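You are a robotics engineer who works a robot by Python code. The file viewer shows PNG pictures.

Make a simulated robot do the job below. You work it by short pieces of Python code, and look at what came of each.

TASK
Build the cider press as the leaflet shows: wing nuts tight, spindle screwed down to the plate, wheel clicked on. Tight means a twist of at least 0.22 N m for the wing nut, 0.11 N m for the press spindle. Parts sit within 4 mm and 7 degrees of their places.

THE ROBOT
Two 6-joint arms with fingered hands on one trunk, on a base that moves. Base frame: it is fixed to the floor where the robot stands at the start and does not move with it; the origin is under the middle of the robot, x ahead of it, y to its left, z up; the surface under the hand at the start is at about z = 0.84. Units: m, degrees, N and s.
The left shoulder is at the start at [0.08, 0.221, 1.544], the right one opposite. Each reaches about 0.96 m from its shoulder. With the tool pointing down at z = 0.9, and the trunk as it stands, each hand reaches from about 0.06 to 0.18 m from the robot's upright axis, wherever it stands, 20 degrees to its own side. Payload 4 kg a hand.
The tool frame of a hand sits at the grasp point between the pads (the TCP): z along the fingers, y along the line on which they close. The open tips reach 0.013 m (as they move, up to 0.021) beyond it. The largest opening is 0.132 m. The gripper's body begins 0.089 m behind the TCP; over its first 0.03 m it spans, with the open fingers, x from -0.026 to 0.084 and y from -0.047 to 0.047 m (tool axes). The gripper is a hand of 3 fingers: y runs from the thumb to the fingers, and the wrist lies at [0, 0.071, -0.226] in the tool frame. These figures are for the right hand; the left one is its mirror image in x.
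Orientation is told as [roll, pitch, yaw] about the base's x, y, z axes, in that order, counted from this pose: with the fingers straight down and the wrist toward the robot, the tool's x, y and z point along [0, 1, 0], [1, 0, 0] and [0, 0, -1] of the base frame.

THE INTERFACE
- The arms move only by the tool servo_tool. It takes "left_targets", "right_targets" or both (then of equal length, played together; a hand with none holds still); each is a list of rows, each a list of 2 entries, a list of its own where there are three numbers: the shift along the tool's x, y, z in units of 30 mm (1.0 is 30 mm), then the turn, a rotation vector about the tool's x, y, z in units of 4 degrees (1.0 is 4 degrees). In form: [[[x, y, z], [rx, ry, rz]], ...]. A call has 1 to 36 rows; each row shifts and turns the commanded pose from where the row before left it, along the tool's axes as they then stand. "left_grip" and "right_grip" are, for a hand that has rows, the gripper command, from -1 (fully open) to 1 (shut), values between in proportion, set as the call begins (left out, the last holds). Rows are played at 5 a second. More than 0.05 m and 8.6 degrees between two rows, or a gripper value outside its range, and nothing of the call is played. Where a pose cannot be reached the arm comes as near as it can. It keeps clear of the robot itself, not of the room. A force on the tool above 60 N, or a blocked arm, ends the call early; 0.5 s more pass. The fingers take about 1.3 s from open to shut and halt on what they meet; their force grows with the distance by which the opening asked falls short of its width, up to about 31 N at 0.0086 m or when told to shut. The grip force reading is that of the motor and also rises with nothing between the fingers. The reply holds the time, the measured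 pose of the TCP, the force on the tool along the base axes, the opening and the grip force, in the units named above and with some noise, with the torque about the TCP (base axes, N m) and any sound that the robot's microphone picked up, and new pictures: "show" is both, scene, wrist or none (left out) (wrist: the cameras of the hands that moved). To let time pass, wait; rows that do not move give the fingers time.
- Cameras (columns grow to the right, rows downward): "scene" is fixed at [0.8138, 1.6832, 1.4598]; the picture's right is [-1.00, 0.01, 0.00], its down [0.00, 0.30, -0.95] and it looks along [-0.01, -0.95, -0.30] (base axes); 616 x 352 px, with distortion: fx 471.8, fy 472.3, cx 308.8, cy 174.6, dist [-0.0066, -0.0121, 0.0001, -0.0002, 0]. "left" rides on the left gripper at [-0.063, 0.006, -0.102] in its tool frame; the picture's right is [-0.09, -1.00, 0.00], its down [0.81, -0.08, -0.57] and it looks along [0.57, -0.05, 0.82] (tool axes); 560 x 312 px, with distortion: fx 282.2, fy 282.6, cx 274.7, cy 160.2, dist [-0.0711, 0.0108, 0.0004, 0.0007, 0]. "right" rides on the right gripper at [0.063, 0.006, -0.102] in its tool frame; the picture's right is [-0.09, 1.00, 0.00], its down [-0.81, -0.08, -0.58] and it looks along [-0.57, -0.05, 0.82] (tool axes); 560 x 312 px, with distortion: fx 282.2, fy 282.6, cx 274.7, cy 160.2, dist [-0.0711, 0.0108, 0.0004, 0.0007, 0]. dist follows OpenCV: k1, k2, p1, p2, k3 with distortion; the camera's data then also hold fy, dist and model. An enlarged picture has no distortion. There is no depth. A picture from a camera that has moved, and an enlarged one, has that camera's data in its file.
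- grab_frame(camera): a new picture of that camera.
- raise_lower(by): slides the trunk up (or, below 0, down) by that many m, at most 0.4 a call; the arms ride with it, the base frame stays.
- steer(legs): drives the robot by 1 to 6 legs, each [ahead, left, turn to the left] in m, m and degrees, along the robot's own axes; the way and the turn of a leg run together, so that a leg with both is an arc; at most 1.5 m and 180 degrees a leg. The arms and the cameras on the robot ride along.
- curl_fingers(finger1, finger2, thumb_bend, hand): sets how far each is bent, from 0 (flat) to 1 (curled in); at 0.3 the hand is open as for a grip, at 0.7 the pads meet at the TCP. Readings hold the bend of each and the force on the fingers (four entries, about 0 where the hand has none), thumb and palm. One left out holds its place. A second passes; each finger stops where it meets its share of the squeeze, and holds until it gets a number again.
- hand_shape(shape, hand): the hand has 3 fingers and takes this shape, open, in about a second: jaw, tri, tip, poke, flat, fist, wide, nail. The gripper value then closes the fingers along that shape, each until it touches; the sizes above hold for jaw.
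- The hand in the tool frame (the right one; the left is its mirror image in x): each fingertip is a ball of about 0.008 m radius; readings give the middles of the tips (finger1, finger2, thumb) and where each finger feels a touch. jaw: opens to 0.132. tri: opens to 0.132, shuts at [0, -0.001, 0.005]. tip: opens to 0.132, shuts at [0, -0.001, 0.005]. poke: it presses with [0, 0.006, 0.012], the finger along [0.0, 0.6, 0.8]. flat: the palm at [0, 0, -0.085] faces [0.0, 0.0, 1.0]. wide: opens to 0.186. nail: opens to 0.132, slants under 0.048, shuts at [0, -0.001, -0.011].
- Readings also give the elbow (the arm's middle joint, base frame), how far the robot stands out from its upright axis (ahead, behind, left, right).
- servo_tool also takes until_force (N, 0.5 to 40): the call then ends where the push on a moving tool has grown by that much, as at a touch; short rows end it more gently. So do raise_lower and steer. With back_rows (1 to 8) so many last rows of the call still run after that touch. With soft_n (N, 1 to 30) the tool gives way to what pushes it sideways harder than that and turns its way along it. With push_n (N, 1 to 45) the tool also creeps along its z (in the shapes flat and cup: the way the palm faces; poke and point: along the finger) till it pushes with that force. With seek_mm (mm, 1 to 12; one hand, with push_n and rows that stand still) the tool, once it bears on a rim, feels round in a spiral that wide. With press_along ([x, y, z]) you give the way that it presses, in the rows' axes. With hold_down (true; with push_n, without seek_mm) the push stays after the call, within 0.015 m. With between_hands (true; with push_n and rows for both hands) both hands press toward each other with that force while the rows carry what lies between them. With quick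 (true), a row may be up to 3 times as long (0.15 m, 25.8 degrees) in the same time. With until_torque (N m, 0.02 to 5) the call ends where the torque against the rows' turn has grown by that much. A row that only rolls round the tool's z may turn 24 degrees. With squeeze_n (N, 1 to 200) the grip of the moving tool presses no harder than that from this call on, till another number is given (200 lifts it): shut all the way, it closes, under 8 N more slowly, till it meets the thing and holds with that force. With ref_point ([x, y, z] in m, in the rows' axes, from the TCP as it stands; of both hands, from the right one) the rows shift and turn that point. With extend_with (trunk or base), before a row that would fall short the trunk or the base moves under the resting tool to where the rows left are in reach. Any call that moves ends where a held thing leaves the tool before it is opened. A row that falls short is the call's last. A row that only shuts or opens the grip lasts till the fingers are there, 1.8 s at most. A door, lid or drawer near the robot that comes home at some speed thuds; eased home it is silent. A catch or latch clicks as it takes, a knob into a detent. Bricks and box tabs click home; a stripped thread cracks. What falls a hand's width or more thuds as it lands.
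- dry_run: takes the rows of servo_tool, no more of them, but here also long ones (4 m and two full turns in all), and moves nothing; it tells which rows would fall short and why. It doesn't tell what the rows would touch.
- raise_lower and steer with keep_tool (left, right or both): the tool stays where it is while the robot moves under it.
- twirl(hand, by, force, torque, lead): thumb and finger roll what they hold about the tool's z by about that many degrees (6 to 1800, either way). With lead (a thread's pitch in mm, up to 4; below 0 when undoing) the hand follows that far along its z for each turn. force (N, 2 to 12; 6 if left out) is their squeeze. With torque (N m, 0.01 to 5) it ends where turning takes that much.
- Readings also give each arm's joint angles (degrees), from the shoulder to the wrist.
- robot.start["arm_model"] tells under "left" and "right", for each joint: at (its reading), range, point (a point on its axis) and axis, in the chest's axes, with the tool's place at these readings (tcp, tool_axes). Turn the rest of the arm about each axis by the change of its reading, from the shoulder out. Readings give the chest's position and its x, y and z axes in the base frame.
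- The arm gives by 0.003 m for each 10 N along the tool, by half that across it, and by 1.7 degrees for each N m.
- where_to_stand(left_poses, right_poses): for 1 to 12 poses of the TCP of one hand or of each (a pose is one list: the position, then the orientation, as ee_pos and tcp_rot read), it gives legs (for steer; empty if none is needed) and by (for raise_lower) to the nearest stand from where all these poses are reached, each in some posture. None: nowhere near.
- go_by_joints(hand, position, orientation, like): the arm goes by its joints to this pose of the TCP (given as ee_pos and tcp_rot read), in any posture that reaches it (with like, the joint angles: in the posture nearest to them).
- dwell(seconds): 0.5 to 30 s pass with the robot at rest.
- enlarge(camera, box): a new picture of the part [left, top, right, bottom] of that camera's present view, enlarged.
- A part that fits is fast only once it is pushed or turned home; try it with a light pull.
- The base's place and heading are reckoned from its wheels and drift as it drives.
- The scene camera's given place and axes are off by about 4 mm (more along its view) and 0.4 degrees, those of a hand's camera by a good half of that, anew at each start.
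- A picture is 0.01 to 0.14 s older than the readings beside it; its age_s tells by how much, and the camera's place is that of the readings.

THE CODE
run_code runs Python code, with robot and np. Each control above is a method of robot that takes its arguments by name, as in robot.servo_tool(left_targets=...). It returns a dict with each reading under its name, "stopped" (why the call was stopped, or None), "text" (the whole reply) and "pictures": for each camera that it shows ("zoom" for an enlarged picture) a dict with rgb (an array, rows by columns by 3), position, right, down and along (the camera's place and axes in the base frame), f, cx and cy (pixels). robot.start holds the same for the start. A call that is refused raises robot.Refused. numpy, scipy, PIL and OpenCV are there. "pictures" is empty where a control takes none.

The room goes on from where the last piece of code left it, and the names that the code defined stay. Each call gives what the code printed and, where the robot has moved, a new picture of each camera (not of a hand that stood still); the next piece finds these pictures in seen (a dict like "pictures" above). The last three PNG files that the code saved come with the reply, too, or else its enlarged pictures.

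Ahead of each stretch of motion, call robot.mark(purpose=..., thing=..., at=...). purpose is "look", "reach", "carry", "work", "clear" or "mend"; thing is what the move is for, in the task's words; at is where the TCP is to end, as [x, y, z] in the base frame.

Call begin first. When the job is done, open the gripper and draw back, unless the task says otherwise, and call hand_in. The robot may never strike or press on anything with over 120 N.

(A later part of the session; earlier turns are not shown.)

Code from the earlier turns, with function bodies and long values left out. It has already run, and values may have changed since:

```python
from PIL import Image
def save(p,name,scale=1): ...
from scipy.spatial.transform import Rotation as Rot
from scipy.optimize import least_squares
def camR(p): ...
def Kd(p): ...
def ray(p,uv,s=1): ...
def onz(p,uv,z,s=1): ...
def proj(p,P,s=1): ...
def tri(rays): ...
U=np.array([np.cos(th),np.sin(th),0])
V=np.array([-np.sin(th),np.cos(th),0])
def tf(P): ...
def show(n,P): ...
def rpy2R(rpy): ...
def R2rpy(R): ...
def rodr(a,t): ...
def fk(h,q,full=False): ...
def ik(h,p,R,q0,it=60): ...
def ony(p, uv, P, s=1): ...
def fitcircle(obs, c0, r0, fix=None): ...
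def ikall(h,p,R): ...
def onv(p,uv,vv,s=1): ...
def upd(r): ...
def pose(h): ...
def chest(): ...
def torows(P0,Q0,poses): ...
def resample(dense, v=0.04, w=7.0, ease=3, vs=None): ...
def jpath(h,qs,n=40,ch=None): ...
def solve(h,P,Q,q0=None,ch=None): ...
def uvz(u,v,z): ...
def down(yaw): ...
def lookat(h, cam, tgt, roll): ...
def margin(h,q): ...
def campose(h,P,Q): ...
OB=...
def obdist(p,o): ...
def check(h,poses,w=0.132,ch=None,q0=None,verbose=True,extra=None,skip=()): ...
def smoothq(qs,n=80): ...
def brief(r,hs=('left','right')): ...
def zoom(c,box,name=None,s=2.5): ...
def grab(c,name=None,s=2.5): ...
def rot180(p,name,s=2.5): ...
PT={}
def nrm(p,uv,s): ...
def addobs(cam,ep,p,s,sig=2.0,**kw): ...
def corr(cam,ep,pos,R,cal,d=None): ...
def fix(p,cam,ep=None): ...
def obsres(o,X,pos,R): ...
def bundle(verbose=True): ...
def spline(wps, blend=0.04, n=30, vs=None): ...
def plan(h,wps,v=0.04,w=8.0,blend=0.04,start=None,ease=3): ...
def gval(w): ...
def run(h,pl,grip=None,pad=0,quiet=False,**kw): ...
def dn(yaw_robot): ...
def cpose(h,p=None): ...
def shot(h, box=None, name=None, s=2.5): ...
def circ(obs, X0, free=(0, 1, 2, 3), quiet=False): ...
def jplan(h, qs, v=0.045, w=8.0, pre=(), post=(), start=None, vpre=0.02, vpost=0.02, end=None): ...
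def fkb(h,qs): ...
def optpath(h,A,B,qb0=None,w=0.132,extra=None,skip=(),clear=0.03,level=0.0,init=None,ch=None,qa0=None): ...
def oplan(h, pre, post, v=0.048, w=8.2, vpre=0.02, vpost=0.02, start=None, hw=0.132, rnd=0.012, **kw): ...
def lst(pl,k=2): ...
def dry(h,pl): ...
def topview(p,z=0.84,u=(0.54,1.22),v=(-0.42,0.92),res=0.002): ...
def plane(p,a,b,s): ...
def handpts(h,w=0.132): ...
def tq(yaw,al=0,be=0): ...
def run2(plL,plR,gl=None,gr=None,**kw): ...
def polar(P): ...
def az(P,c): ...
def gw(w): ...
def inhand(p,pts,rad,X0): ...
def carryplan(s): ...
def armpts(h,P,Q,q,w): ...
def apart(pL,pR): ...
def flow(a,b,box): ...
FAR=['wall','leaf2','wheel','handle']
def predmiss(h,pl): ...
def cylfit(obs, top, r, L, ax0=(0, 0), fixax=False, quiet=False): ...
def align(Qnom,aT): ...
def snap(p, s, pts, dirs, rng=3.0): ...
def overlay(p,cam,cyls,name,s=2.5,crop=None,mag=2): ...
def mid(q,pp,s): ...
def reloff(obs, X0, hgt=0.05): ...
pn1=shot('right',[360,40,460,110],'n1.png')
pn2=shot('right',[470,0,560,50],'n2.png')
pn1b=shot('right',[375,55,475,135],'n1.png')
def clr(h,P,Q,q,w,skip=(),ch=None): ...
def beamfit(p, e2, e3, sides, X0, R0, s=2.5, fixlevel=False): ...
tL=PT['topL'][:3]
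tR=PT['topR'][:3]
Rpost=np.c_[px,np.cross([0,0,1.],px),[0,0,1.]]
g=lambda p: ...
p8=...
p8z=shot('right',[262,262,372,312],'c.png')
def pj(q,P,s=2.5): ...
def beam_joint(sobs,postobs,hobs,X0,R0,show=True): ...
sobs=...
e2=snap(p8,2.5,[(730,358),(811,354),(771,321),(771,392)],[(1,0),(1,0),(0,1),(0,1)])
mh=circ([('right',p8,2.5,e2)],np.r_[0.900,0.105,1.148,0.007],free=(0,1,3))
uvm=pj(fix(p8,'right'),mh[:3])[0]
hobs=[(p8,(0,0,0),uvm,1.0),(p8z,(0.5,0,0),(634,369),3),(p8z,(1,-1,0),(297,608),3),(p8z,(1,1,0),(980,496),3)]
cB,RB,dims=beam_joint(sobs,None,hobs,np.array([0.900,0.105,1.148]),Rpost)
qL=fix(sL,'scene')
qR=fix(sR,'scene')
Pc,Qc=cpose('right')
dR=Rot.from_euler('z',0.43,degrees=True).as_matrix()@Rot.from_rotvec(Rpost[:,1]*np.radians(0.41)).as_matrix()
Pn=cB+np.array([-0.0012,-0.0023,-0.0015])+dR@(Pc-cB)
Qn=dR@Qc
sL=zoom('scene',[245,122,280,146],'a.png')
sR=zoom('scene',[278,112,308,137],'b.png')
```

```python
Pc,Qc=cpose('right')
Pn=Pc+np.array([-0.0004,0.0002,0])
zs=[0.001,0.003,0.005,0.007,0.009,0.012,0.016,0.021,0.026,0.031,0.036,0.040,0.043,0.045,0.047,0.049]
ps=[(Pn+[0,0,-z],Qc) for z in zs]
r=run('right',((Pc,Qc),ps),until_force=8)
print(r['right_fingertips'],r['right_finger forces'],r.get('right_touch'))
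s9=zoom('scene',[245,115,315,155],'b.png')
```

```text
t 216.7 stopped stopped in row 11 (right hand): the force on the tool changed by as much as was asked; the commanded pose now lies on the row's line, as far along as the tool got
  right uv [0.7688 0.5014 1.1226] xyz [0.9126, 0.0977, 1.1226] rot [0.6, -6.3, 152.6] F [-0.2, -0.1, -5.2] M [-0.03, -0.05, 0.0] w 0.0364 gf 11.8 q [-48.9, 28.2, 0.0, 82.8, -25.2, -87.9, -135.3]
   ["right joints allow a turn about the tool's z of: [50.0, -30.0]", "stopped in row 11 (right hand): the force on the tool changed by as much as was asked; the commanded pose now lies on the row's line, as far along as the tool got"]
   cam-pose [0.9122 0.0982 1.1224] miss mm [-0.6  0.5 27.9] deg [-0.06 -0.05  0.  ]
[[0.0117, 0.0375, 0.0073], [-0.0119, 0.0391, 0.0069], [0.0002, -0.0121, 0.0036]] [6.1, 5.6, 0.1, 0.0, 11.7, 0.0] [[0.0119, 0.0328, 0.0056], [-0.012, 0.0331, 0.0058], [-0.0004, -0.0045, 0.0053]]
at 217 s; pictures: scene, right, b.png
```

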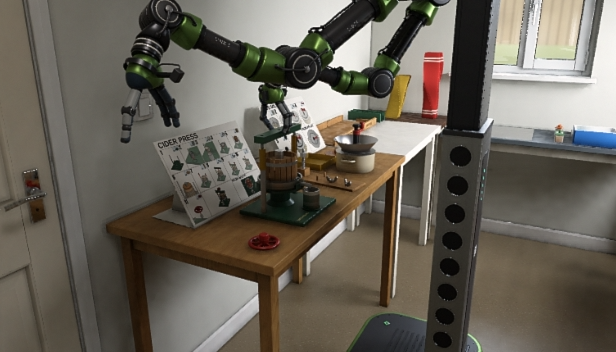

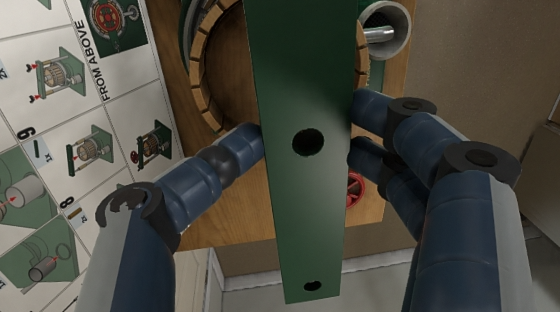

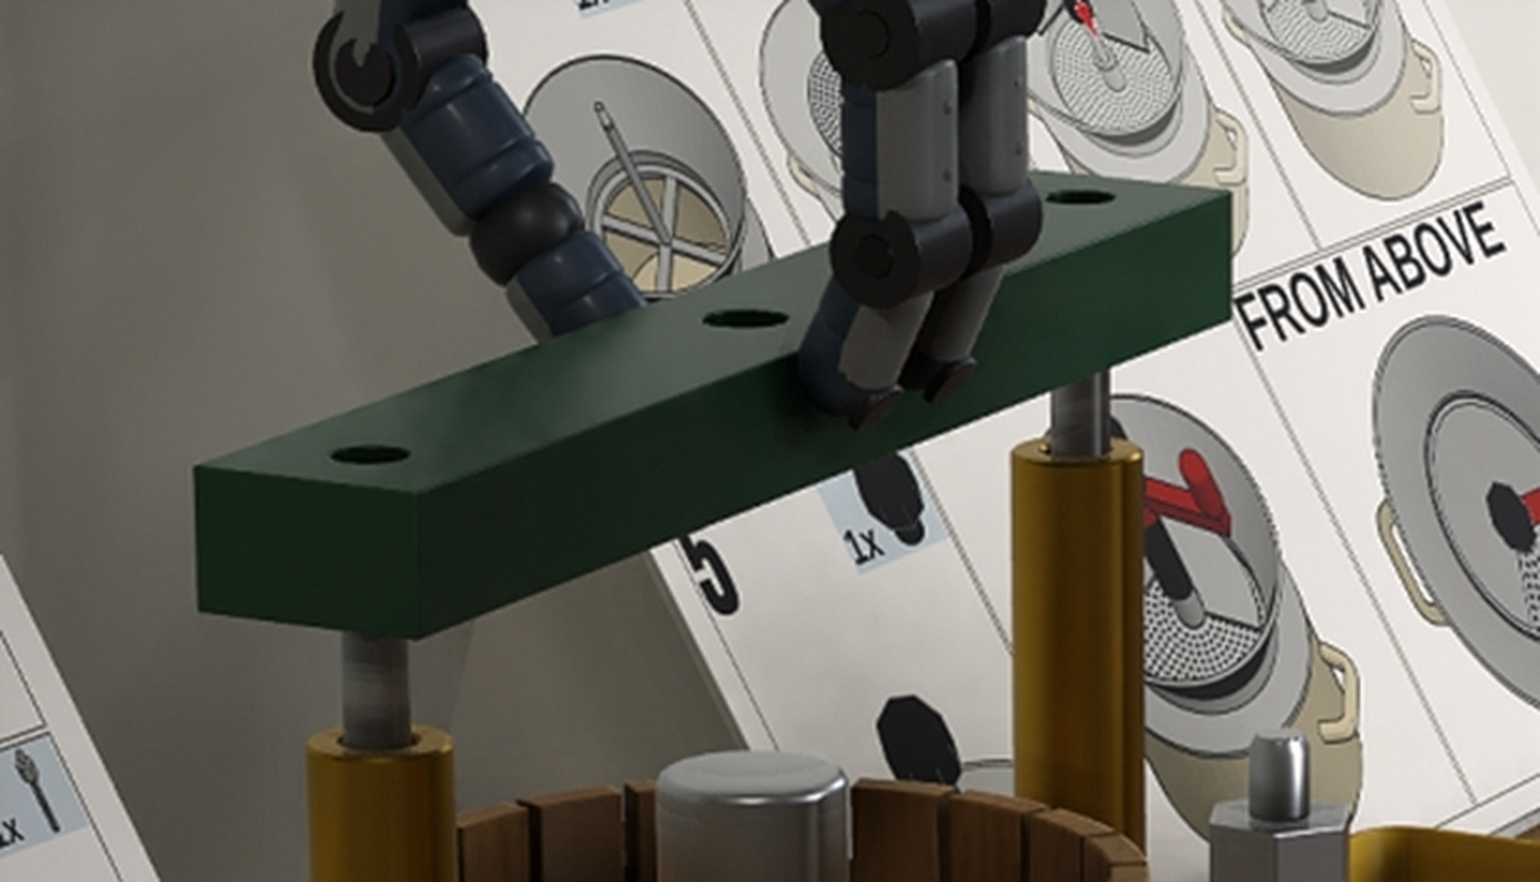

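```python
p9z=shot('right',[290,272,335,298],'a.png')
im=np.clip((p9z['rgb']/255.)**0.45*330,0,255).astype('uint8'); Image.fromarray(im).resize((1400,780),Image.LANCZOS).save('a.png')
sL=zoom('scene',[245,128,280,152],'b.png')
sR=zoom('scene',[278,116,308,141],'c.png')
print(r['text'])
```

```text
clock: 216.7
left_ee_pos: [1.1382, 0.6924, 1.2471]
left_tcp_rot: [0.2, -0.4, -108.9]
left_contact_force: [0.0, 0.8, -0.4]
left_moment: [0.01, -0.02, -0.02]
left_width: 0.1437
left_finger_force: 0.1
left_shape: wide
left_bend: [0.26, 0.26, 0.31]
left_finger forces: [0.0, 0.0, 0.0, 0.0, 0.2, 0.0]
left_fingertips: [[-0.0121, 0.0791, 0.0027], [0.0126, 0.079, 0.0033], [0.0003, -0.0799, 0.0003]]
left_joint angles: [56.9, 48.2, 0.0, 68.0, -24.8, -84.6, -143.4]
left_elbow: [0.8289, 0.4597, 1.3568]
right_ee_pos: [0.9126, 0.0977, 1.1226]
right_tcp_rot: [0.6, -6.3, 152.6]
right_contact_force: [-0.2, -0.1, -5.2]
right_moment: [-0.03, -0.05, 0.0]
right_width: 0.0364
right_finger_force: 11.8
right_shape: fingers
right_bend: [0.51, 0.51, 0.69]
right_finger forces: [6.1, 5.6, 0.1, 0.0, 11.7, 0.0]
right_fingertips: [[0.0117, 0.0375, 0.0073], [-0.0119, 0.0391, 0.0069], [0.0002, -0.0121, 0.0036]]
right_touch: [[0.0119, 0.0328, 0.0056], [-0.012, 0.0331, 0.0058], [-0.0004, -0.0045, 0.0053]]
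right_joint angles: [-48.9, 28.2, 0.0, 82.8, -25.2, -87.9, -135.3]
right_elbow: [0.557, -0.0039, 1.2655]
right joints allow a turn about the tool's z of: [50.0, -30.0]
trunk travel left (down, up): [-0.833, 0.007]
robot x, y, heading: [0.3904, 0.1523, -27.0]
stands out: [0.548, 0.29, 0.912, 0.317]
chest position: [0.3978, 0.1528, 1.5808]
chest axes: [[0.8905, -0.4551, -0.0028], [0.455, 0.8905, -0.0029], [0.0038, 0.0013, 1.0]]
stopped in row 11 (right hand): the force on the tool changed by as much as was asked; the commanded pose now lies on the row's line, as far along as the tool got
at 217 s; pictures: a.png, b.png, c.png
```

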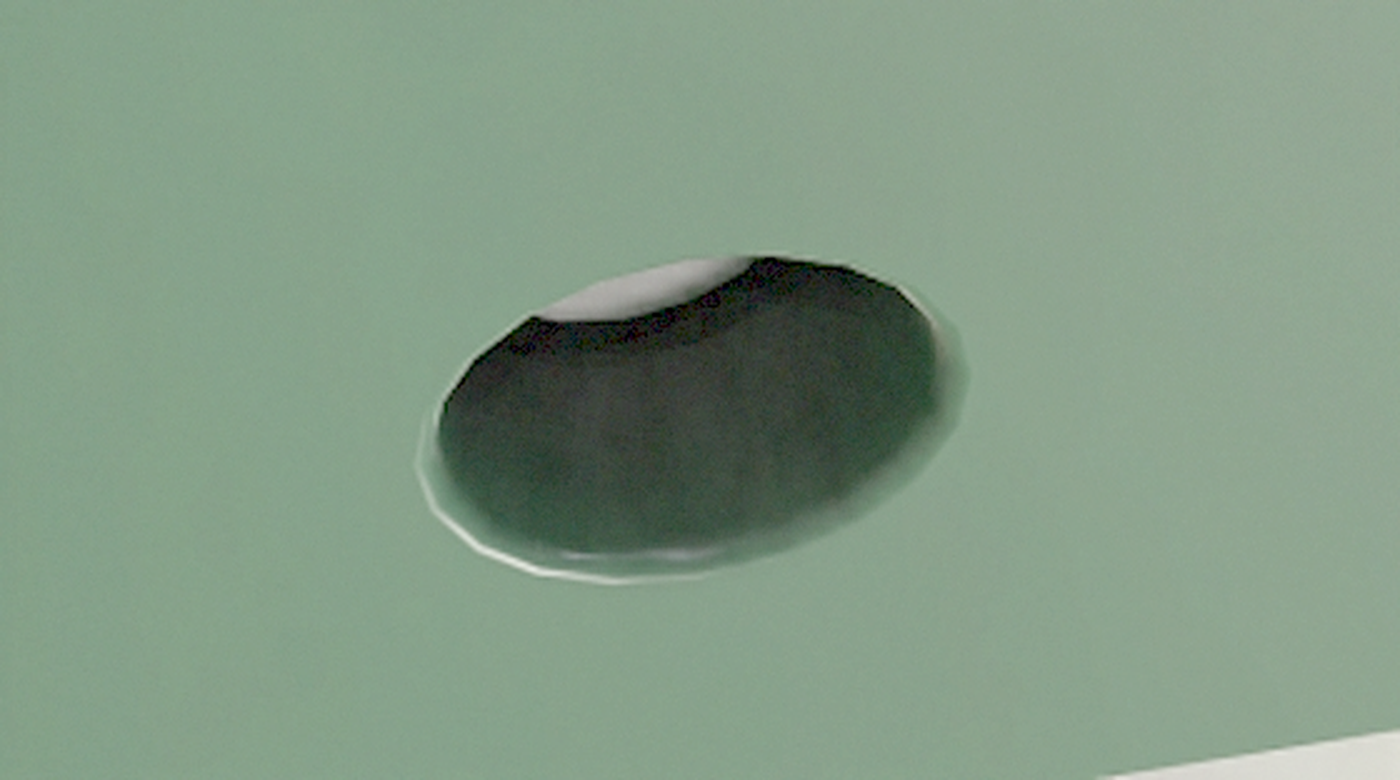

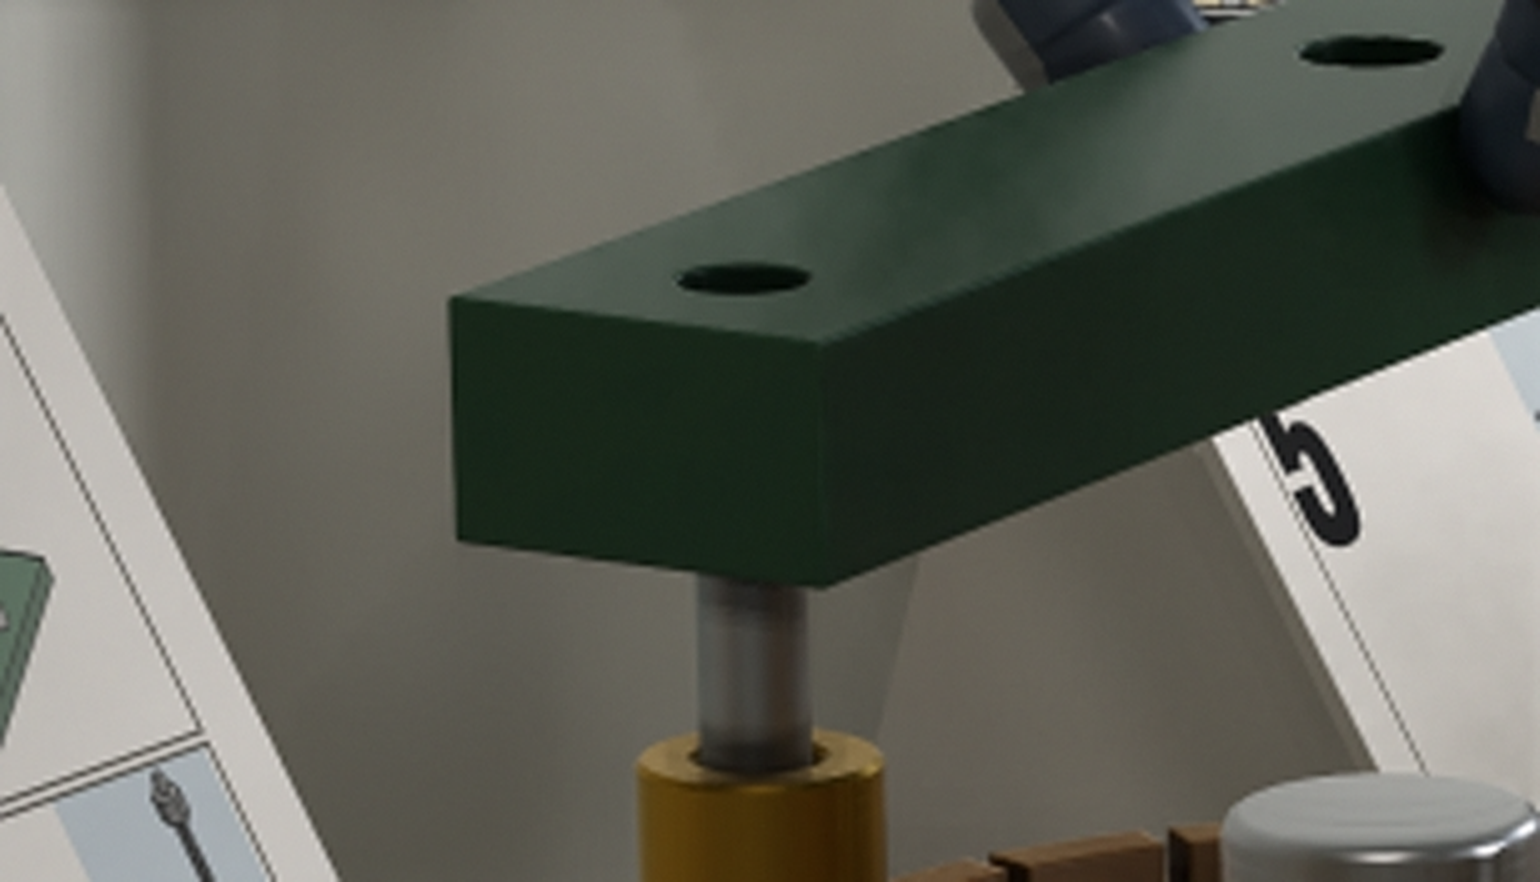

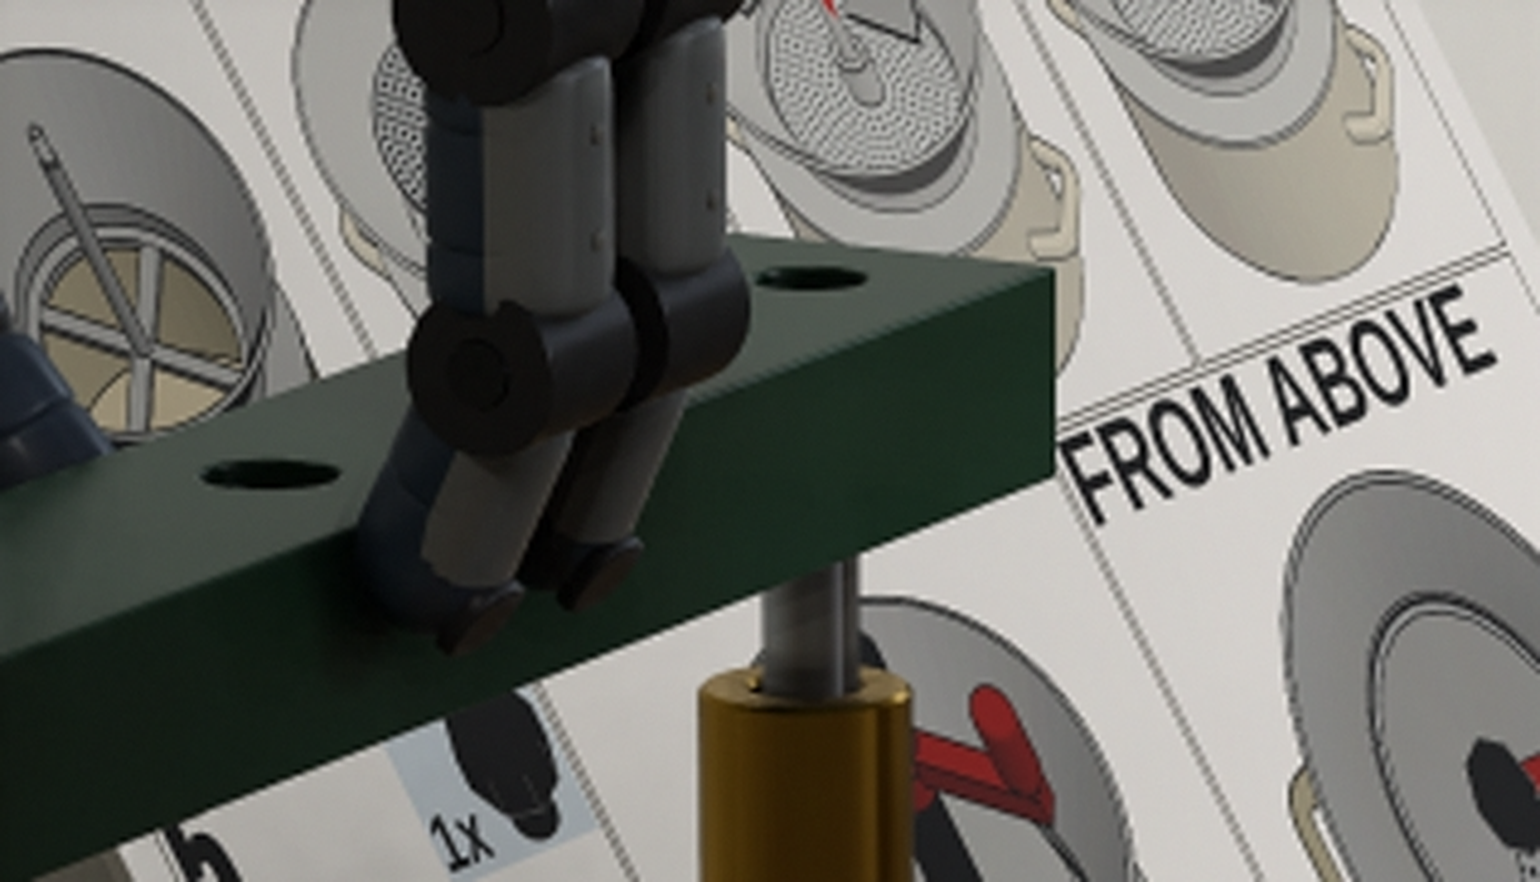

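```python
zt=1.1453-0.0015+0.0007-0.021+0.0012
hh=circ([('right',p9z,2.5,[(416,465),(620,584),(969,372),(500,561),(800,546),(930,455)])],np.r_[0.950,0.201,zt,0.0061],free=(0,1,3))
for dzz in(0.004,0.0045,0.005,0.0055):
  for rr in(0.0037,0.004):
    pt=circ([('right',p9z,2.5,[(540,317),(590,321),(640,315),(690,299),(725,283),(752,264)])],np.r_[0.950,0.201,zt-dzz,rr],free=(0,1),quiet=True)
    print(dzz,rr,'post-hole uv mm',((tf(pt[:3])-tf(hh[:3]))*1000)[:2].round(2))
# gap between beam and sleeve from the scene
qL=fix(sL,'scene')
for nm,uv,yy in(('hole top',(743,278),0.2),('sleeve top',(760,758),0.2)):
    o,v=ray(qL,uv,2.5); print(nm,o+v*(yy-o[1])/v[1])
```

```text
fit [0.9478 0.1994 1.1247 0.0062] uv [0.754 0.608] rms px 2.5
0.004 0.0037 post-hole uv mm [-0.38  5.04]
0.004 0.004 post-hole uv mm [-0.43  5.36]
0.0045 0.0037 post-hole uv mm [ 0.53 -0.6 ]
0.0045 0.004 post-hole uv mm [ 0.59 -0.93]
0.005 0.0037 post-hole uv mm [0.44 0.23]
0.005 0.004 post-hole uv mm [ 0.5 -0.1]
0.0055 0.0037 post-hole uv mm [0.36 1.06]
0.0055 0.004 post-hole uv mm [0.41 0.72]
hole top [0.9499 0.2    1.1225]
sleeve top [0.9496 0.2    1.0794]
at 217 s; pictures: none, as the robot has not moved
```

```python
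Pc,Qc=cpose('right')
Pn=Pc+U*0.0003-V*0.0006
zs=[0.0005,0.002,0.004,0.006,0.009,0.012,0.015,0.018,0.020,0.022,0.024,0.026]
ps=[(Pn+[0,0,-z],Qc) for z in zs]
r=run('right',((Pc,Qc),ps),until_force=9)
print(r['right_fingertips'],r['right_finger forces'],r.get('right_touch'))
s9=zoom('scene',[245,115,315,155],'b.png')
```

```text
t 219.9 stopped stopped in row 12 (right hand): the force on the tool changed by as much as was asked; the commanded pose now lies on the row's line, as far along as the tool got
  right uv [0.7686 0.5007 1.1022] xyz [0.9121, 0.0972, 1.1022] rot [0.6, -6.3, 152.6] F [1.2, -0.5, -2.0] M [0.0, -0.02, 0.04] w 0.0363 gf 11.8 q [-48.8, 27.5, 0.0, 80.5, -25.2, -85.1, -134.0]
   ["right joints allow a turn about the tool's z of: [60.0, -30.0]", "stopped in row 12 (right hand): the force on the tool changed by as much as was asked; the commanded pose now lies on the row's line, as far along as the tool got"]
   cam-pose [0.9121 0.0975 1.1019] miss mm [-0.  -0.1  5.5] deg [0.08 0.05 0.04]
[[0.0117, 0.0375, 0.0073], [-0.0119, 0.0391, 0.0069], [-0.0005, -0.0115, 0.0043]] [6.0, 5.5, 0.1, 0.0, 13.1, 0.1] [[0.0106, 0.0324, 0.006], [-0.0121, 0.034, 0.0063], [-0.0002, -0.0047, 0.0059]]
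at 220 s; pictures: scene, right, b.png
```

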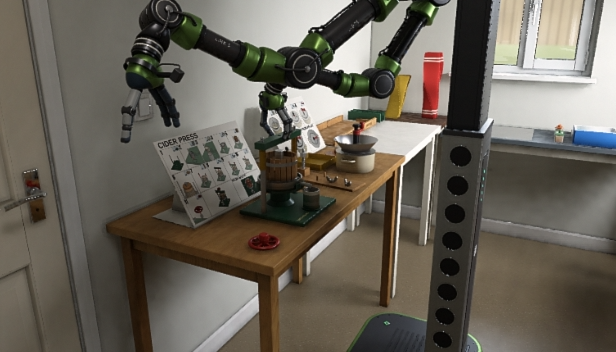

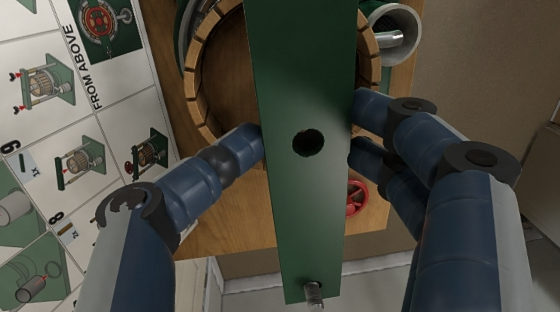

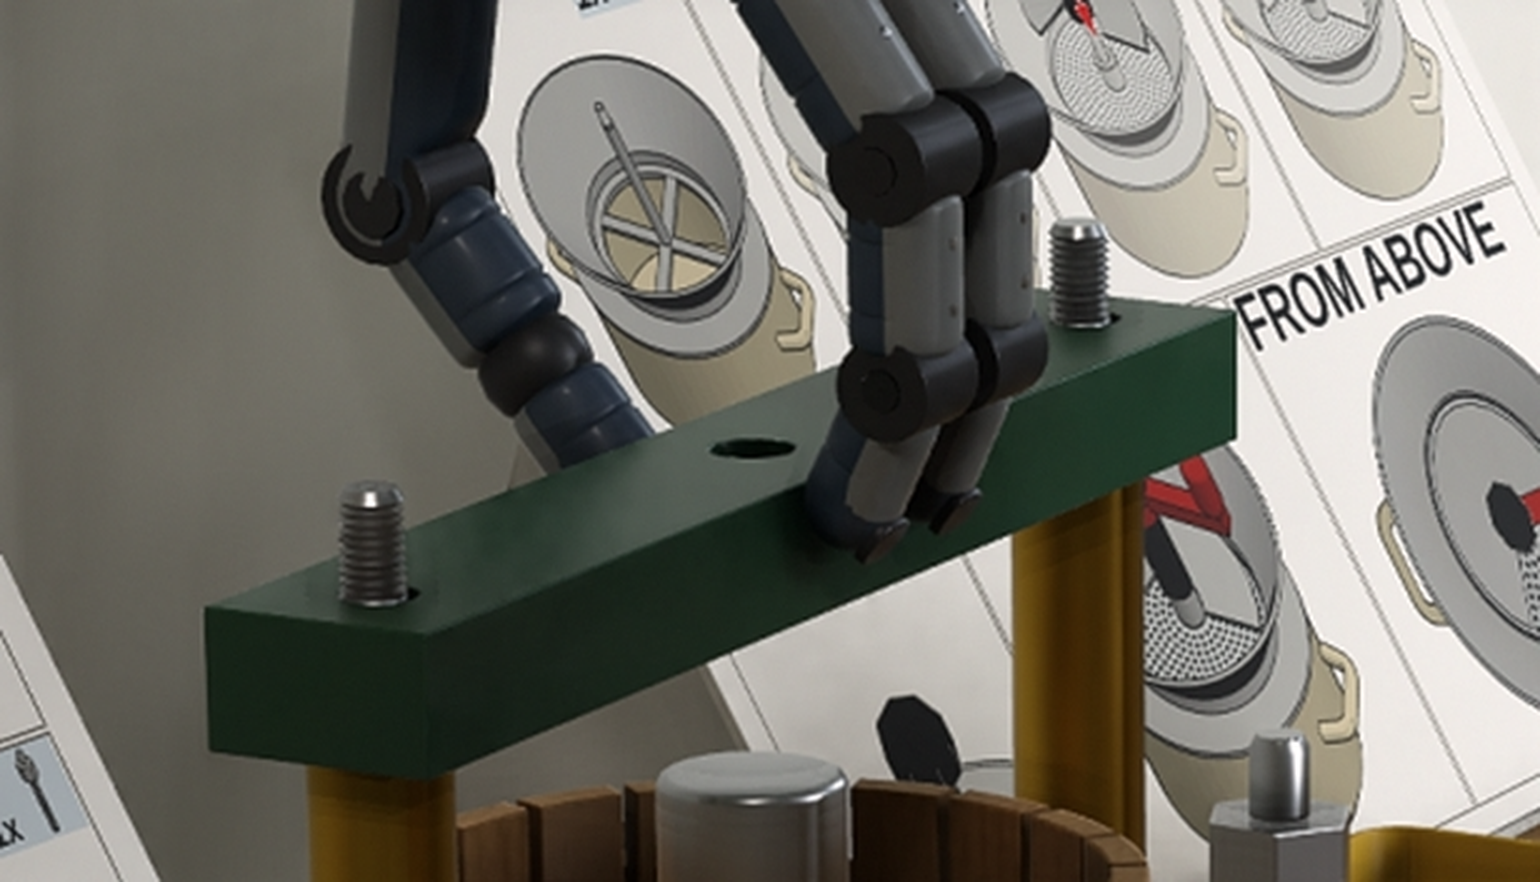

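```python
c0,C0=chest()
def yawrange(h,P,ch,be=0,al=0,y0=150,mm=3):
    out=[]
    for sg in(1,-1):
        q=None; last=None
        for y in np.arange(y0,y0+sg*361,sg*5):
            q,e=solve(h,P,tq(y,al,be),q,ch)
            if e>1e-3 or margin(h,q)<mm: break
            last=(y,q.round(0).tolist())
        out.append(last)
    return out
for nm,t in(('R',tR),('L',tL),('C',(tL+tR)/2+[0,0,0.06])):
    for du,dv in((0,0),(-0.05,0),(-0.1,0),(-0.13,0),(-0.16,0),(0,-0.1),(0,-0.15),(0,0.05),(0,0.07)):
        ch=(c0+U*du+V*dv,C0)
        print(nm,du,dv,yawrange('right',t+[0,0,0.012],ch))
```

```text
R 0 0 [(np.int64(205), [-39.0, 11.0, 0.0, 108.0, -9.0, -81.0, -167.0]), (np.int64(135), [-46.0, 20.0, 0.0, 95.0, -43.0, -110.0, -107.0])]
R -0.05 0 [(np.int64(200), [-36.0, 17.0, 0.0, 100.0, -10.0, -79.0, -165.0]), (np.int64(125), [-42.0, 28.0, 0.0, 84.0, -43.0, -110.0, -99.0])]
R -0.1 0 [(np.int64(200), [-33.0, 23.0, 0.0, 91.0, -8.0, -75.0, -168.0]), (np.int64(115), [-38.0, 36.0, 0.0, 70.0, -42.0, -110.0, -90.0])]
R -0.13 0 [(np.int64(195), [-32.0, 27.0, 0.0, 85.0, -11.0, -73.0, -164.0]), (np.int64(105), [-36.0, 43.0, 0.0, 58.0, -40.0, -111.0, -80.0])]
R -0.16 0 [(np.int64(195), [-30.0, 31.0, 0.0, 78.0, -10.0, -71.0, -165.0]), (np.int64(90), [-34.0, 54.0, 0.0, 37.0, -35.0, -112.0, -63.0])]
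R 0 -0.1 [(np.int64(215), [-47.0, 21.0, 0.0, 95.0, -8.0, -76.0, -169.0]), (np.int64(130), [-53.0, 33.0, 0.0, 75.0, -42.0, -112.0, -93.0])]
R 0 -0.15 [(np.int64(215), [-51.0, 26.0, 0.0, 86.0, -10.0, -74.0, -165.0]), (np.int64(125), [-55.0, 41.0, 0.0, 60.0, -40.0, -112.0, -82.0])]
R 0 0.05 [(np.int64(200), [-35.0, 7.0, 0.0, 114.0, -9.0, -82.0, -167.0]), (np.int64(130), [-41.0, 16.0, 0.0, 101.0, -44.0, -111.0, -108.0])]
R 0 0.07 [(np.int64(195), [-33.0, 6.0, 0.0, 115.0, -11.0, -83.0, -164.0]), (np.int64(130), [-39.0, 15.0, 0.0, 104.0, -43.0, -111.0, -110.0])]
L 0 0 [(np.int64(220), [-54.0, 34.0, 0.0, 73.0, -9.0, -68.0, -166.0]), (np.int64(115), [-58.0, 63.0, 0.0, 18.0, -34.0, -103.0, -59.0])]
L -0.05 0 [(np.int64(220), [-50.0, 40.0, 0.0, 63.0, -7.0, -64.0, -169.0]), (np.int64(140), [-55.0, 62.0, 0.0, 21.0, -40.0, -87.0, -81.0])]
L -0.1 0 [None, None]
L -0.13 0 [None, None]
L -0.16 0 [None, None]
L 0 -0.1 [None, None]
L 0 -0.15 [None, None]
L 0 0.05 [(np.int64(215), [-51.0, 28.0, 0.0, 83.0, -11.0, -73.0, -164.0]), (np.int64(125), [-56.0, 44.0, 0.0, 55.0, -40.0, -111.0, -80.0])]
L 0 0.07 [(np.int64(215), [-50.0, 26.0, 0.0, 87.0, -10.0, -74.0, -166.0]), (np.int64(125), [-55.0, 41.0, 0.0, 62.0, -41.0, -112.0, -83.0])]
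C 0 0 [(np.int64(210), [-48.0, 25.0, 0.0, 99.0, -11.0, -85.0, -165.0]), (np.int64(145), [-53.0, 34.0, 0.0, 84.0, -43.0, -110.0, -110.0])]
C -0.05 0 [(np.int64(210), [-44.0, 30.0, 0.0, 90.0, -9.0, -82.0, -168.0]), (np.int64(135), [-49.0, 41.0, 0.0, 72.0, -43.0, -110.0, -102.0])]
C -0.1 0 [(np.int64(205), [-41.0, 36.0, 0.0, 81.0, -10.0, -78.0, -165.0]), (np.int64(120), [-46.0, 51.0, 0.0, 53.0, -41.0, -110.0, -87.0])]
C -0.13 0 [(np.int64(205), [-39.0, 39.0, 0.0, 74.0, -9.0, -75.0, -166.0]), (np.int64(100), [-43.0, 67.0, 0.0, 20.0, -34.0, -108.0, -62.0])]
C -0.16 0 [(np.int64(205), [-38.0, 43.0, 0.0, 67.0, -8.0, -71.0, -168.0]), (np.int64(120), [-42.0, 67.0, 0.0, 21.0, -39.0, -96.0, -79.0])]
C 0 -0.1 [(np.int64(220), [-54.0, 36.0, 0.0, 80.0, -9.0, -77.0, -168.0]), (np.int64(130), [-58.0, 52.0, 0.0, 50.0, -41.0, -111.0, -84.0])]
C 0 -0.15 [(np.int64(220), [-56.0, 43.0, 0.0, 68.0, -11.0, -72.0, -164.0]), (np.int64(135), [-60.0, 65.0, 0.0, 24.0, -39.0, -99.0, -78.0])]
C 0 0.05 [(np.int64(210), [-44.0, 21.0, 0.0, 106.0, -9.0, -88.0, -169.0]), (np.int64(145), [-50.0, 28.0, 0.0, 94.0, -43.0, -111.0, -115.0])]
C 0 0.07 [(np.int64(205), [-43.0, 19.0, 0.0, 109.0, -11.0, -89.0, -166.0]), (np.int64(145), [-48.0, 26.0, 0.0, 97.0, -43.0, -111.0, -117.0])]
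at 220 s; pictures: none, as the robot has not moved
```

```python
sN=zoom('scene',[320,170,356,190],'a.png')
pleaf=shot('right',[0,20,130,130],'b.png')
```

```text
at 220 s; pictures: a.png, b.png
```

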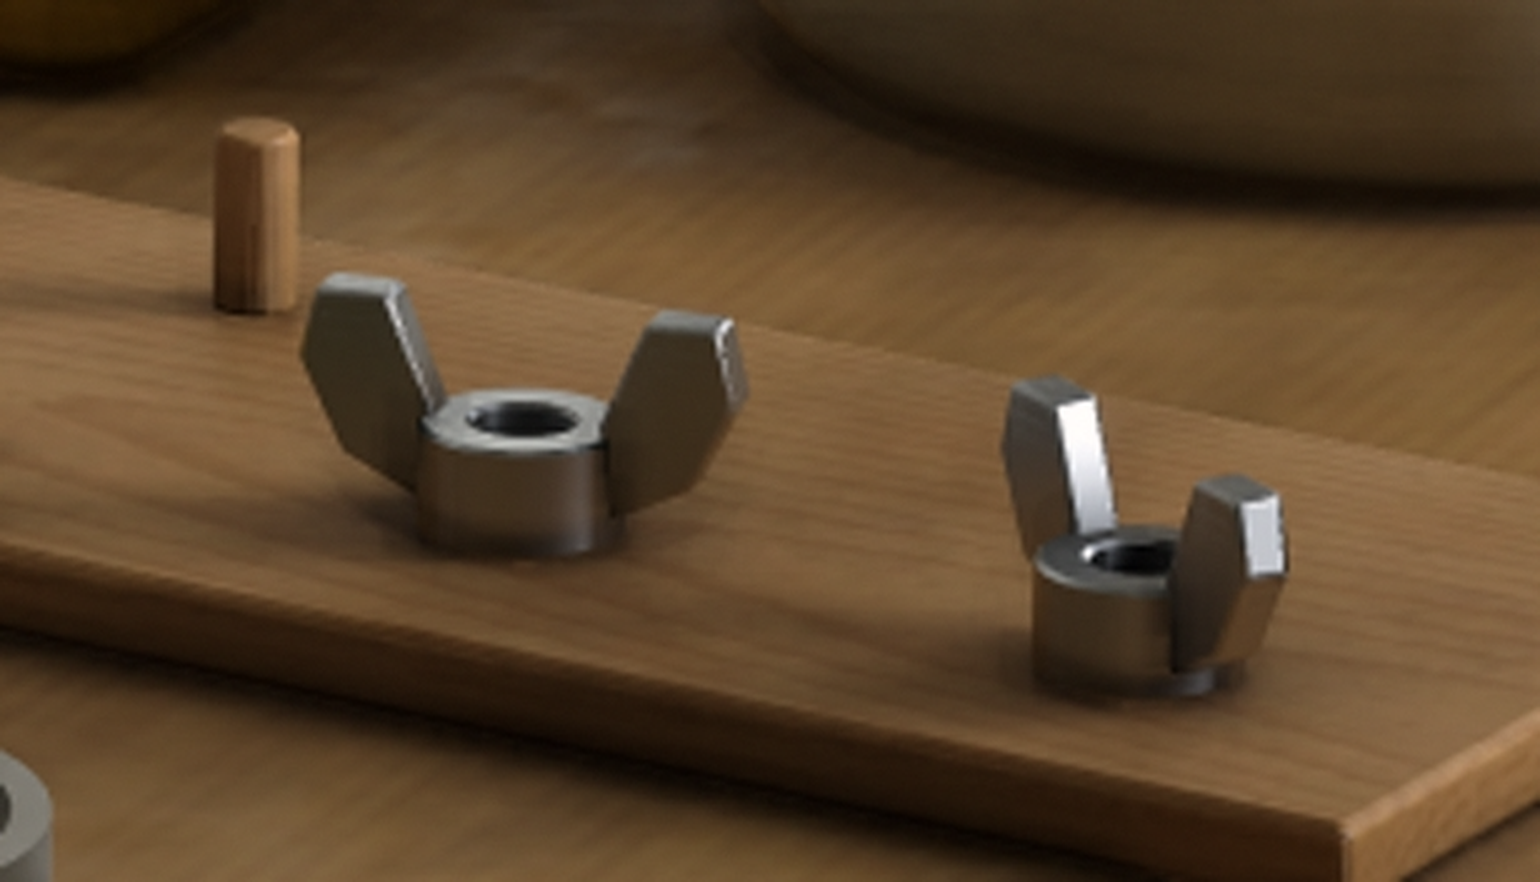

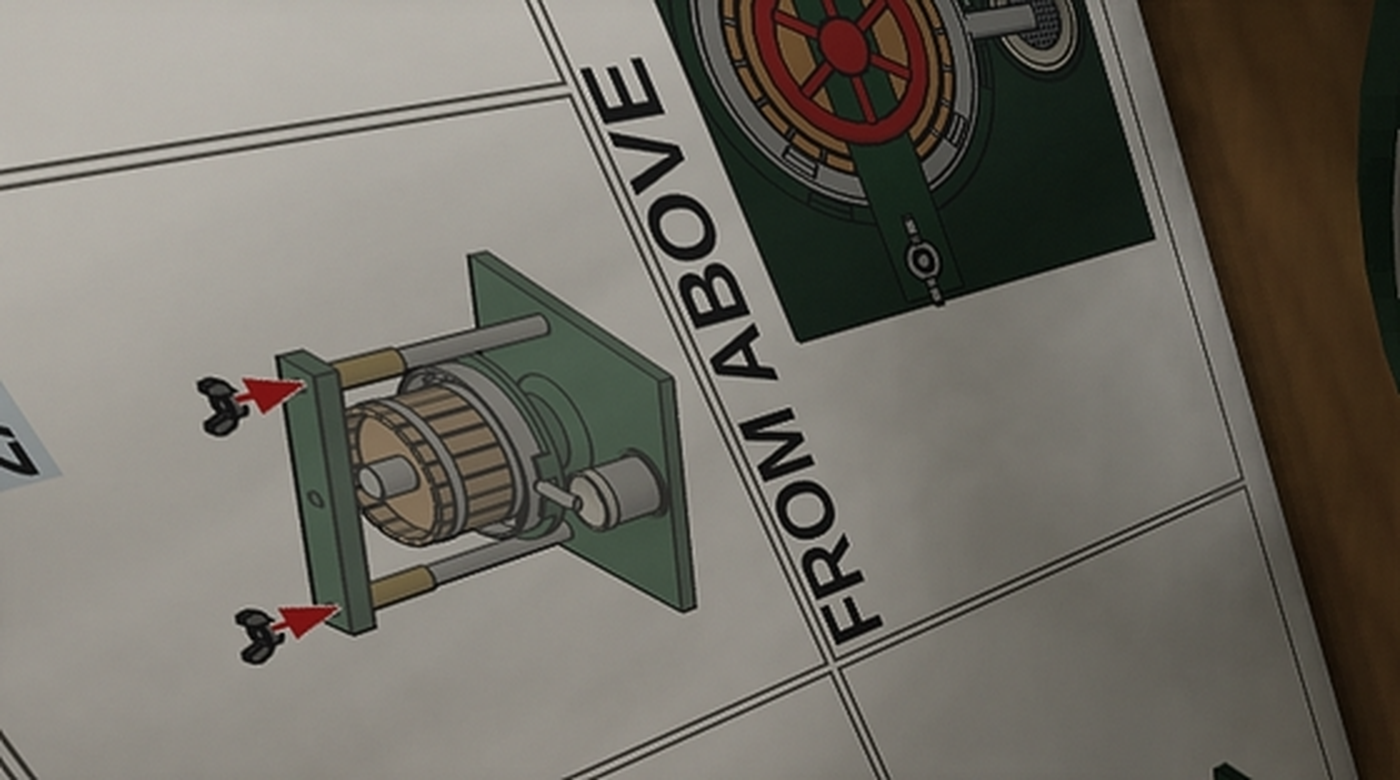

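```python
def tp(obs,X0): return circ([(c,p,2.5,[uv]) for c,p,uv in obs],np.array(X0,float),free=(0,1,2),quiet=True)
def tri2(obs):
    return tri([ray(fix(p,c),uv,2.5) for c,p,uv in obs])
n1=tri2([('right',pn1b,(604,401)),('right',pn1,(565,506)),('scene',sN,(522,418))]); print('hub1',n1)
w1=tri2([('right',pn1b,(985,238)),('right',pn1,(925,330)),('scene',sN,(692,319))]); print('wing1',w1)
n2=tri2([('right',pn2,(752,181)),('scene',sN,(1138,556))]); print('hub2',n2)
w2=tri2([('right',pn2,(500,318)),('scene',sN,(1048,389))]); print('wing2',w2)
n1=np.array(n1[0] if isinstance(n1,tuple) else n1); w1=np.array(w1[0] if isinstance(w1,tuple) else w1); n2=np.array(n2[0] if isinstance(n2,tuple) else n2); w2=np.array(w2[0] if isinstance(w2,tuple) else w2)
for n,w in((n1,w1),(n2,w2)):
    d=tf(w)-tf(n); print(tf(n),'wing az',np.degrees(np.arctan2(d[1],d[0])),'r',np.hypot(*d[:2]),'dz',d[2])
# profile of nut 1 in its wing plane (near face, 2.5 mm off the middle)
wd=np.r_[(w1-n1)[:2],0]; wd/=np.linalg.norm(wd); nn=np.cross([0,0,1.],wd); q=fix(sN,'scene'); nn*=np.sign(nn@(q['position']-n1))
for uv in[(654,322),(718,330),(737,410),(688,490),(626,514),(605,425),(322,285),(385,292),(301,355),(342,448),(418,492)]:
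    o,v=ray(q,uv,2.5); P=o+v*((n1+nn*0.0025-o)@nn)/(v@nn); print(uv,round((P-n1)@wd*1000,1),round((P[2]-n1[2])*1000,1))
print(circ([('right',pn1b,2.5,[(415,440),(560,561),(781,350),(640,220),(700,500),(480,300)])],np.r_[n1,0.01],free=(0,1,3)))
print(circ([('right',pn1b,2.5,[(500,425),(585,497),(707,372),(620,306)])],np.r_[n1,0.005],free=(0,1,3)))
o,v=ray(q,(522,556),2.5); P=o+v*((n1[1]+0.0105-o[1])/v[1]); print('hub bottom',P)
```

```text
hub1 (array([ 0.7032, -0.1463,  0.8618]), array([0.0003, 0.0001, 0.0003]))
wing1 (array([ 0.6863, -0.1397,  0.8747]), array([0.0004, 0.0002, 0.0005]))
hub2 (array([ 0.6425, -0.1008,  0.8618]), array([0.0001, 0.0001]))
wing2 (array([ 0.6507, -0.1168,  0.8745]), array([0.0001, 0.0001]))
[0.6929 0.1889 0.8618] wing az -174.17772036353298 r 0.01807922415562976 dz 0.012886069245355736
[0.6183 0.2019 0.8618] wing az -36.05395439964404 r 0.017956667543158743 dz 0.012665850817302537
(654, 322) 15.3 12.9
(718, 330) 22.2 12.9
(737, 410) 24.5 4.4
(688, 490) 19.3 -4.9
(626, 514) 12.7 -8.3
(605, 425) 10.2 1.1
(322, 285) -20.9 12.8
(385, 292) -14.0 12.8
(301, 355) -23.1 4.9
(342, 448) -18.5 -4.8
(418, 492) -10.1 -8.6
fit [ 0.7034 -0.147   0.8618  0.0108] uv [0.6934 0.1884] rms px 1.5
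[ 0.7034 -0.147   0.8618  0.0108]
fit [ 0.7036 -0.1464  0.8618  0.0061] uv [0.6934 0.189 ] rms px 0.8
[ 0.7036 -0.1464  0.8618  0.0061]
hub bottom [ 0.7032 -0.1358  0.8501]
at 220 s; pictures: none, as the robot has not moved
```

```python
OB.pop('beam',None)
OB['beamP']=('box',0.735,0.773,0.375,0.628,1.102)
OB['dowA']=('cyl',0.7498,0.1315,0.005,0.874); OB['dowB']=('cyl',*tf(PT['slB'][:3])[:2],0.005,0.874)
OB['nut1']=('cyl',0.6931,0.1888,0.024,0.875); OB['nut2']=('cyl',0.6183,0.2019,0.024,0.875)
N1=np.array([0.7033,-0.1464,0.8618]); N2=np.array([0.6425,-0.1008,0.8618])
ch=chest()
print(yawrange('right',N1+[0,0,0.002],ch,be=-3,y0=100)); print(yawrange('right',N2+[0,0,0.002],ch,be=-3,y0=100)); print(yawrange('right',N2+[0,0,0.04],ch,be=-3,y0=100))
Pc,Qc=cpose('right')
QN=tq(95.8,0,-3)
gN=N1-QN@np.array([0,0.0012,0.005]); gN[2]=0.8642
pl=oplan('right',[(Pc+[0,0,0.03],Qc)],[(gN+[0,0,0.06],QN),(gN+[0,0,0.03],QN)],hw=0.06,skip=FAR+['nut1'],vpre=0.02,vpost=0.018,start=(Pc,Qc),clear=0.03,init=uvz(-0.06,-0.03,0.06))
check('right',pl[1][2:],w=0.06); lst(pl,1); dry('right',(pl[0],pl[1]+[(gN,QN)]))
```

```text
[(np.int64(185), [-18.0, -11.0, 0.0, 88.0, -12.0, -41.0, -161.0]), (np.int64(30), [-18.0, 7.0, 0.0, 69.0, -8.0, -112.0, -13.0])]
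[(np.int64(195), [-25.0, -21.0, 0.0, 96.0, -9.0, -39.0, -165.0]), (np.int64(50), [-27.0, -5.0, 0.0, 82.0, -14.0, -111.0, -24.0])]
[(np.int64(195), [-25.0, -23.0, 0.0, 104.0, -8.0, -45.0, -166.0]), (np.int64(75), [-31.0, -8.0, 0.0, 92.0, -26.0, -110.0, -47.0])]
right 15 rows; ik err 0.0001 margin 4 jump 7 q [-25.  -2.   0.  84. -35. -95. -70.] [('nut1', (0.01, 14)), ('beamP', (0.027, 0)), ('board', (0.028, 14)), ('postR', (0.029, 3)), ('nut2', (0.033, 14))]
    [0.768 0.501 1.108] [  1.  -6. 180.]
    [0.768 0.501 1.121] [  1.  -6. 180.]
    [0.762 0.495 1.138] [  1.  -6. 178.]
    [0.737 0.478 1.15 ] [  1.  -5. 171.]
    [0.703 0.454 1.152] [  1.  -4. 163.]
    [0.678 0.429 1.141] [  1.  -4. 155.]
    [0.666 0.4   1.121] [  1.  -3. 148.]
    [0.665 0.369 1.094] [  1.  -3. 140.]
    [0.669 0.336 1.063] [  1.  -3. 132.]
    [0.676 0.302 1.032] [  1.  -3. 124.]
    [0.682 0.269 1.001] [  0.  -3. 116.]
    [0.686 0.237 0.97 ] [  0.  -3. 108.]
    [0.69  0.209 0.944] [  0.  -3. 101.]
    [0.693 0.191 0.928] [ 0. -3. 97.]
    [0.693 0.187 0.912] [ 0. -3. 96.]
    [0.693 0.187 0.9  ] [ 0. -3. 96.]
    [0.693 0.187 0.894] [ 0. -3. 96.]
    [0.693 0.187 0.894] [ 0. -3. 96.]
dry: ['every row is in reach']
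at 220 s; pictures: scene
```

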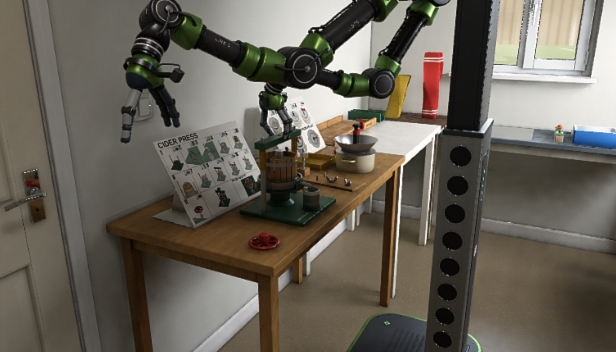

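```python
s,ps=pl
robot.mark(purpose='clear',thing='cross beam',at=[float(x) for x in ps[2][0]])
r=run('right',(s,[s,s]+ps[:3]),grip=gw(0.078),quiet=True); print(r['stopped'],r['right_width'],r['right_shape'],r['right_contact_force'],r['right_ee_pos'])
if not r['stopped'] and r['right_finger_force']<2:
    robot.mark(purpose='reach',thing='first wing nut',at=[float(x) for x in gN])
    r=run('right',(ps[2],ps[3:]),grip=gw(0.034))
    print(r['right_fingertips'])
    pa=shot('right',[215,60,345,180],'a.png')
    sN2=zoom('scene',[315,160,356,190],'b.png')
```

```text
None 0.0777 wide [-0.2, 0.1, -0.2] [0.9025, 0.0947, 1.1368]
t 225.6 stopped None
  right uv [0.6931 0.1858 0.8938] xyz [0.7019, -0.1491, 0.8938] rot [0.2, -3.0, 68.8] F [0.1, 0.9, 0.4] M [0.01, 0.03, 0.01] w 0.0339 gf 0.1 q [-25.2, -2.2, 0.0, 84.9, -34.7, -95.5, -70.0]
   ["right joints allow a turn about the tool's z of: [40.0, -90.0]"]
   cam-pose [ 0.7012 -0.1477  0.8936] miss mm [-1.5  0.1 -0.6] deg [0.04 0.19 0.02]
[[0.0121, 0.0247, 0.0052], [-0.0117, 0.0236, 0.0049], [0.0003, -0.0251, 0.0049]]
at 226 s; pictures: scene, right, a.png, b.png
```

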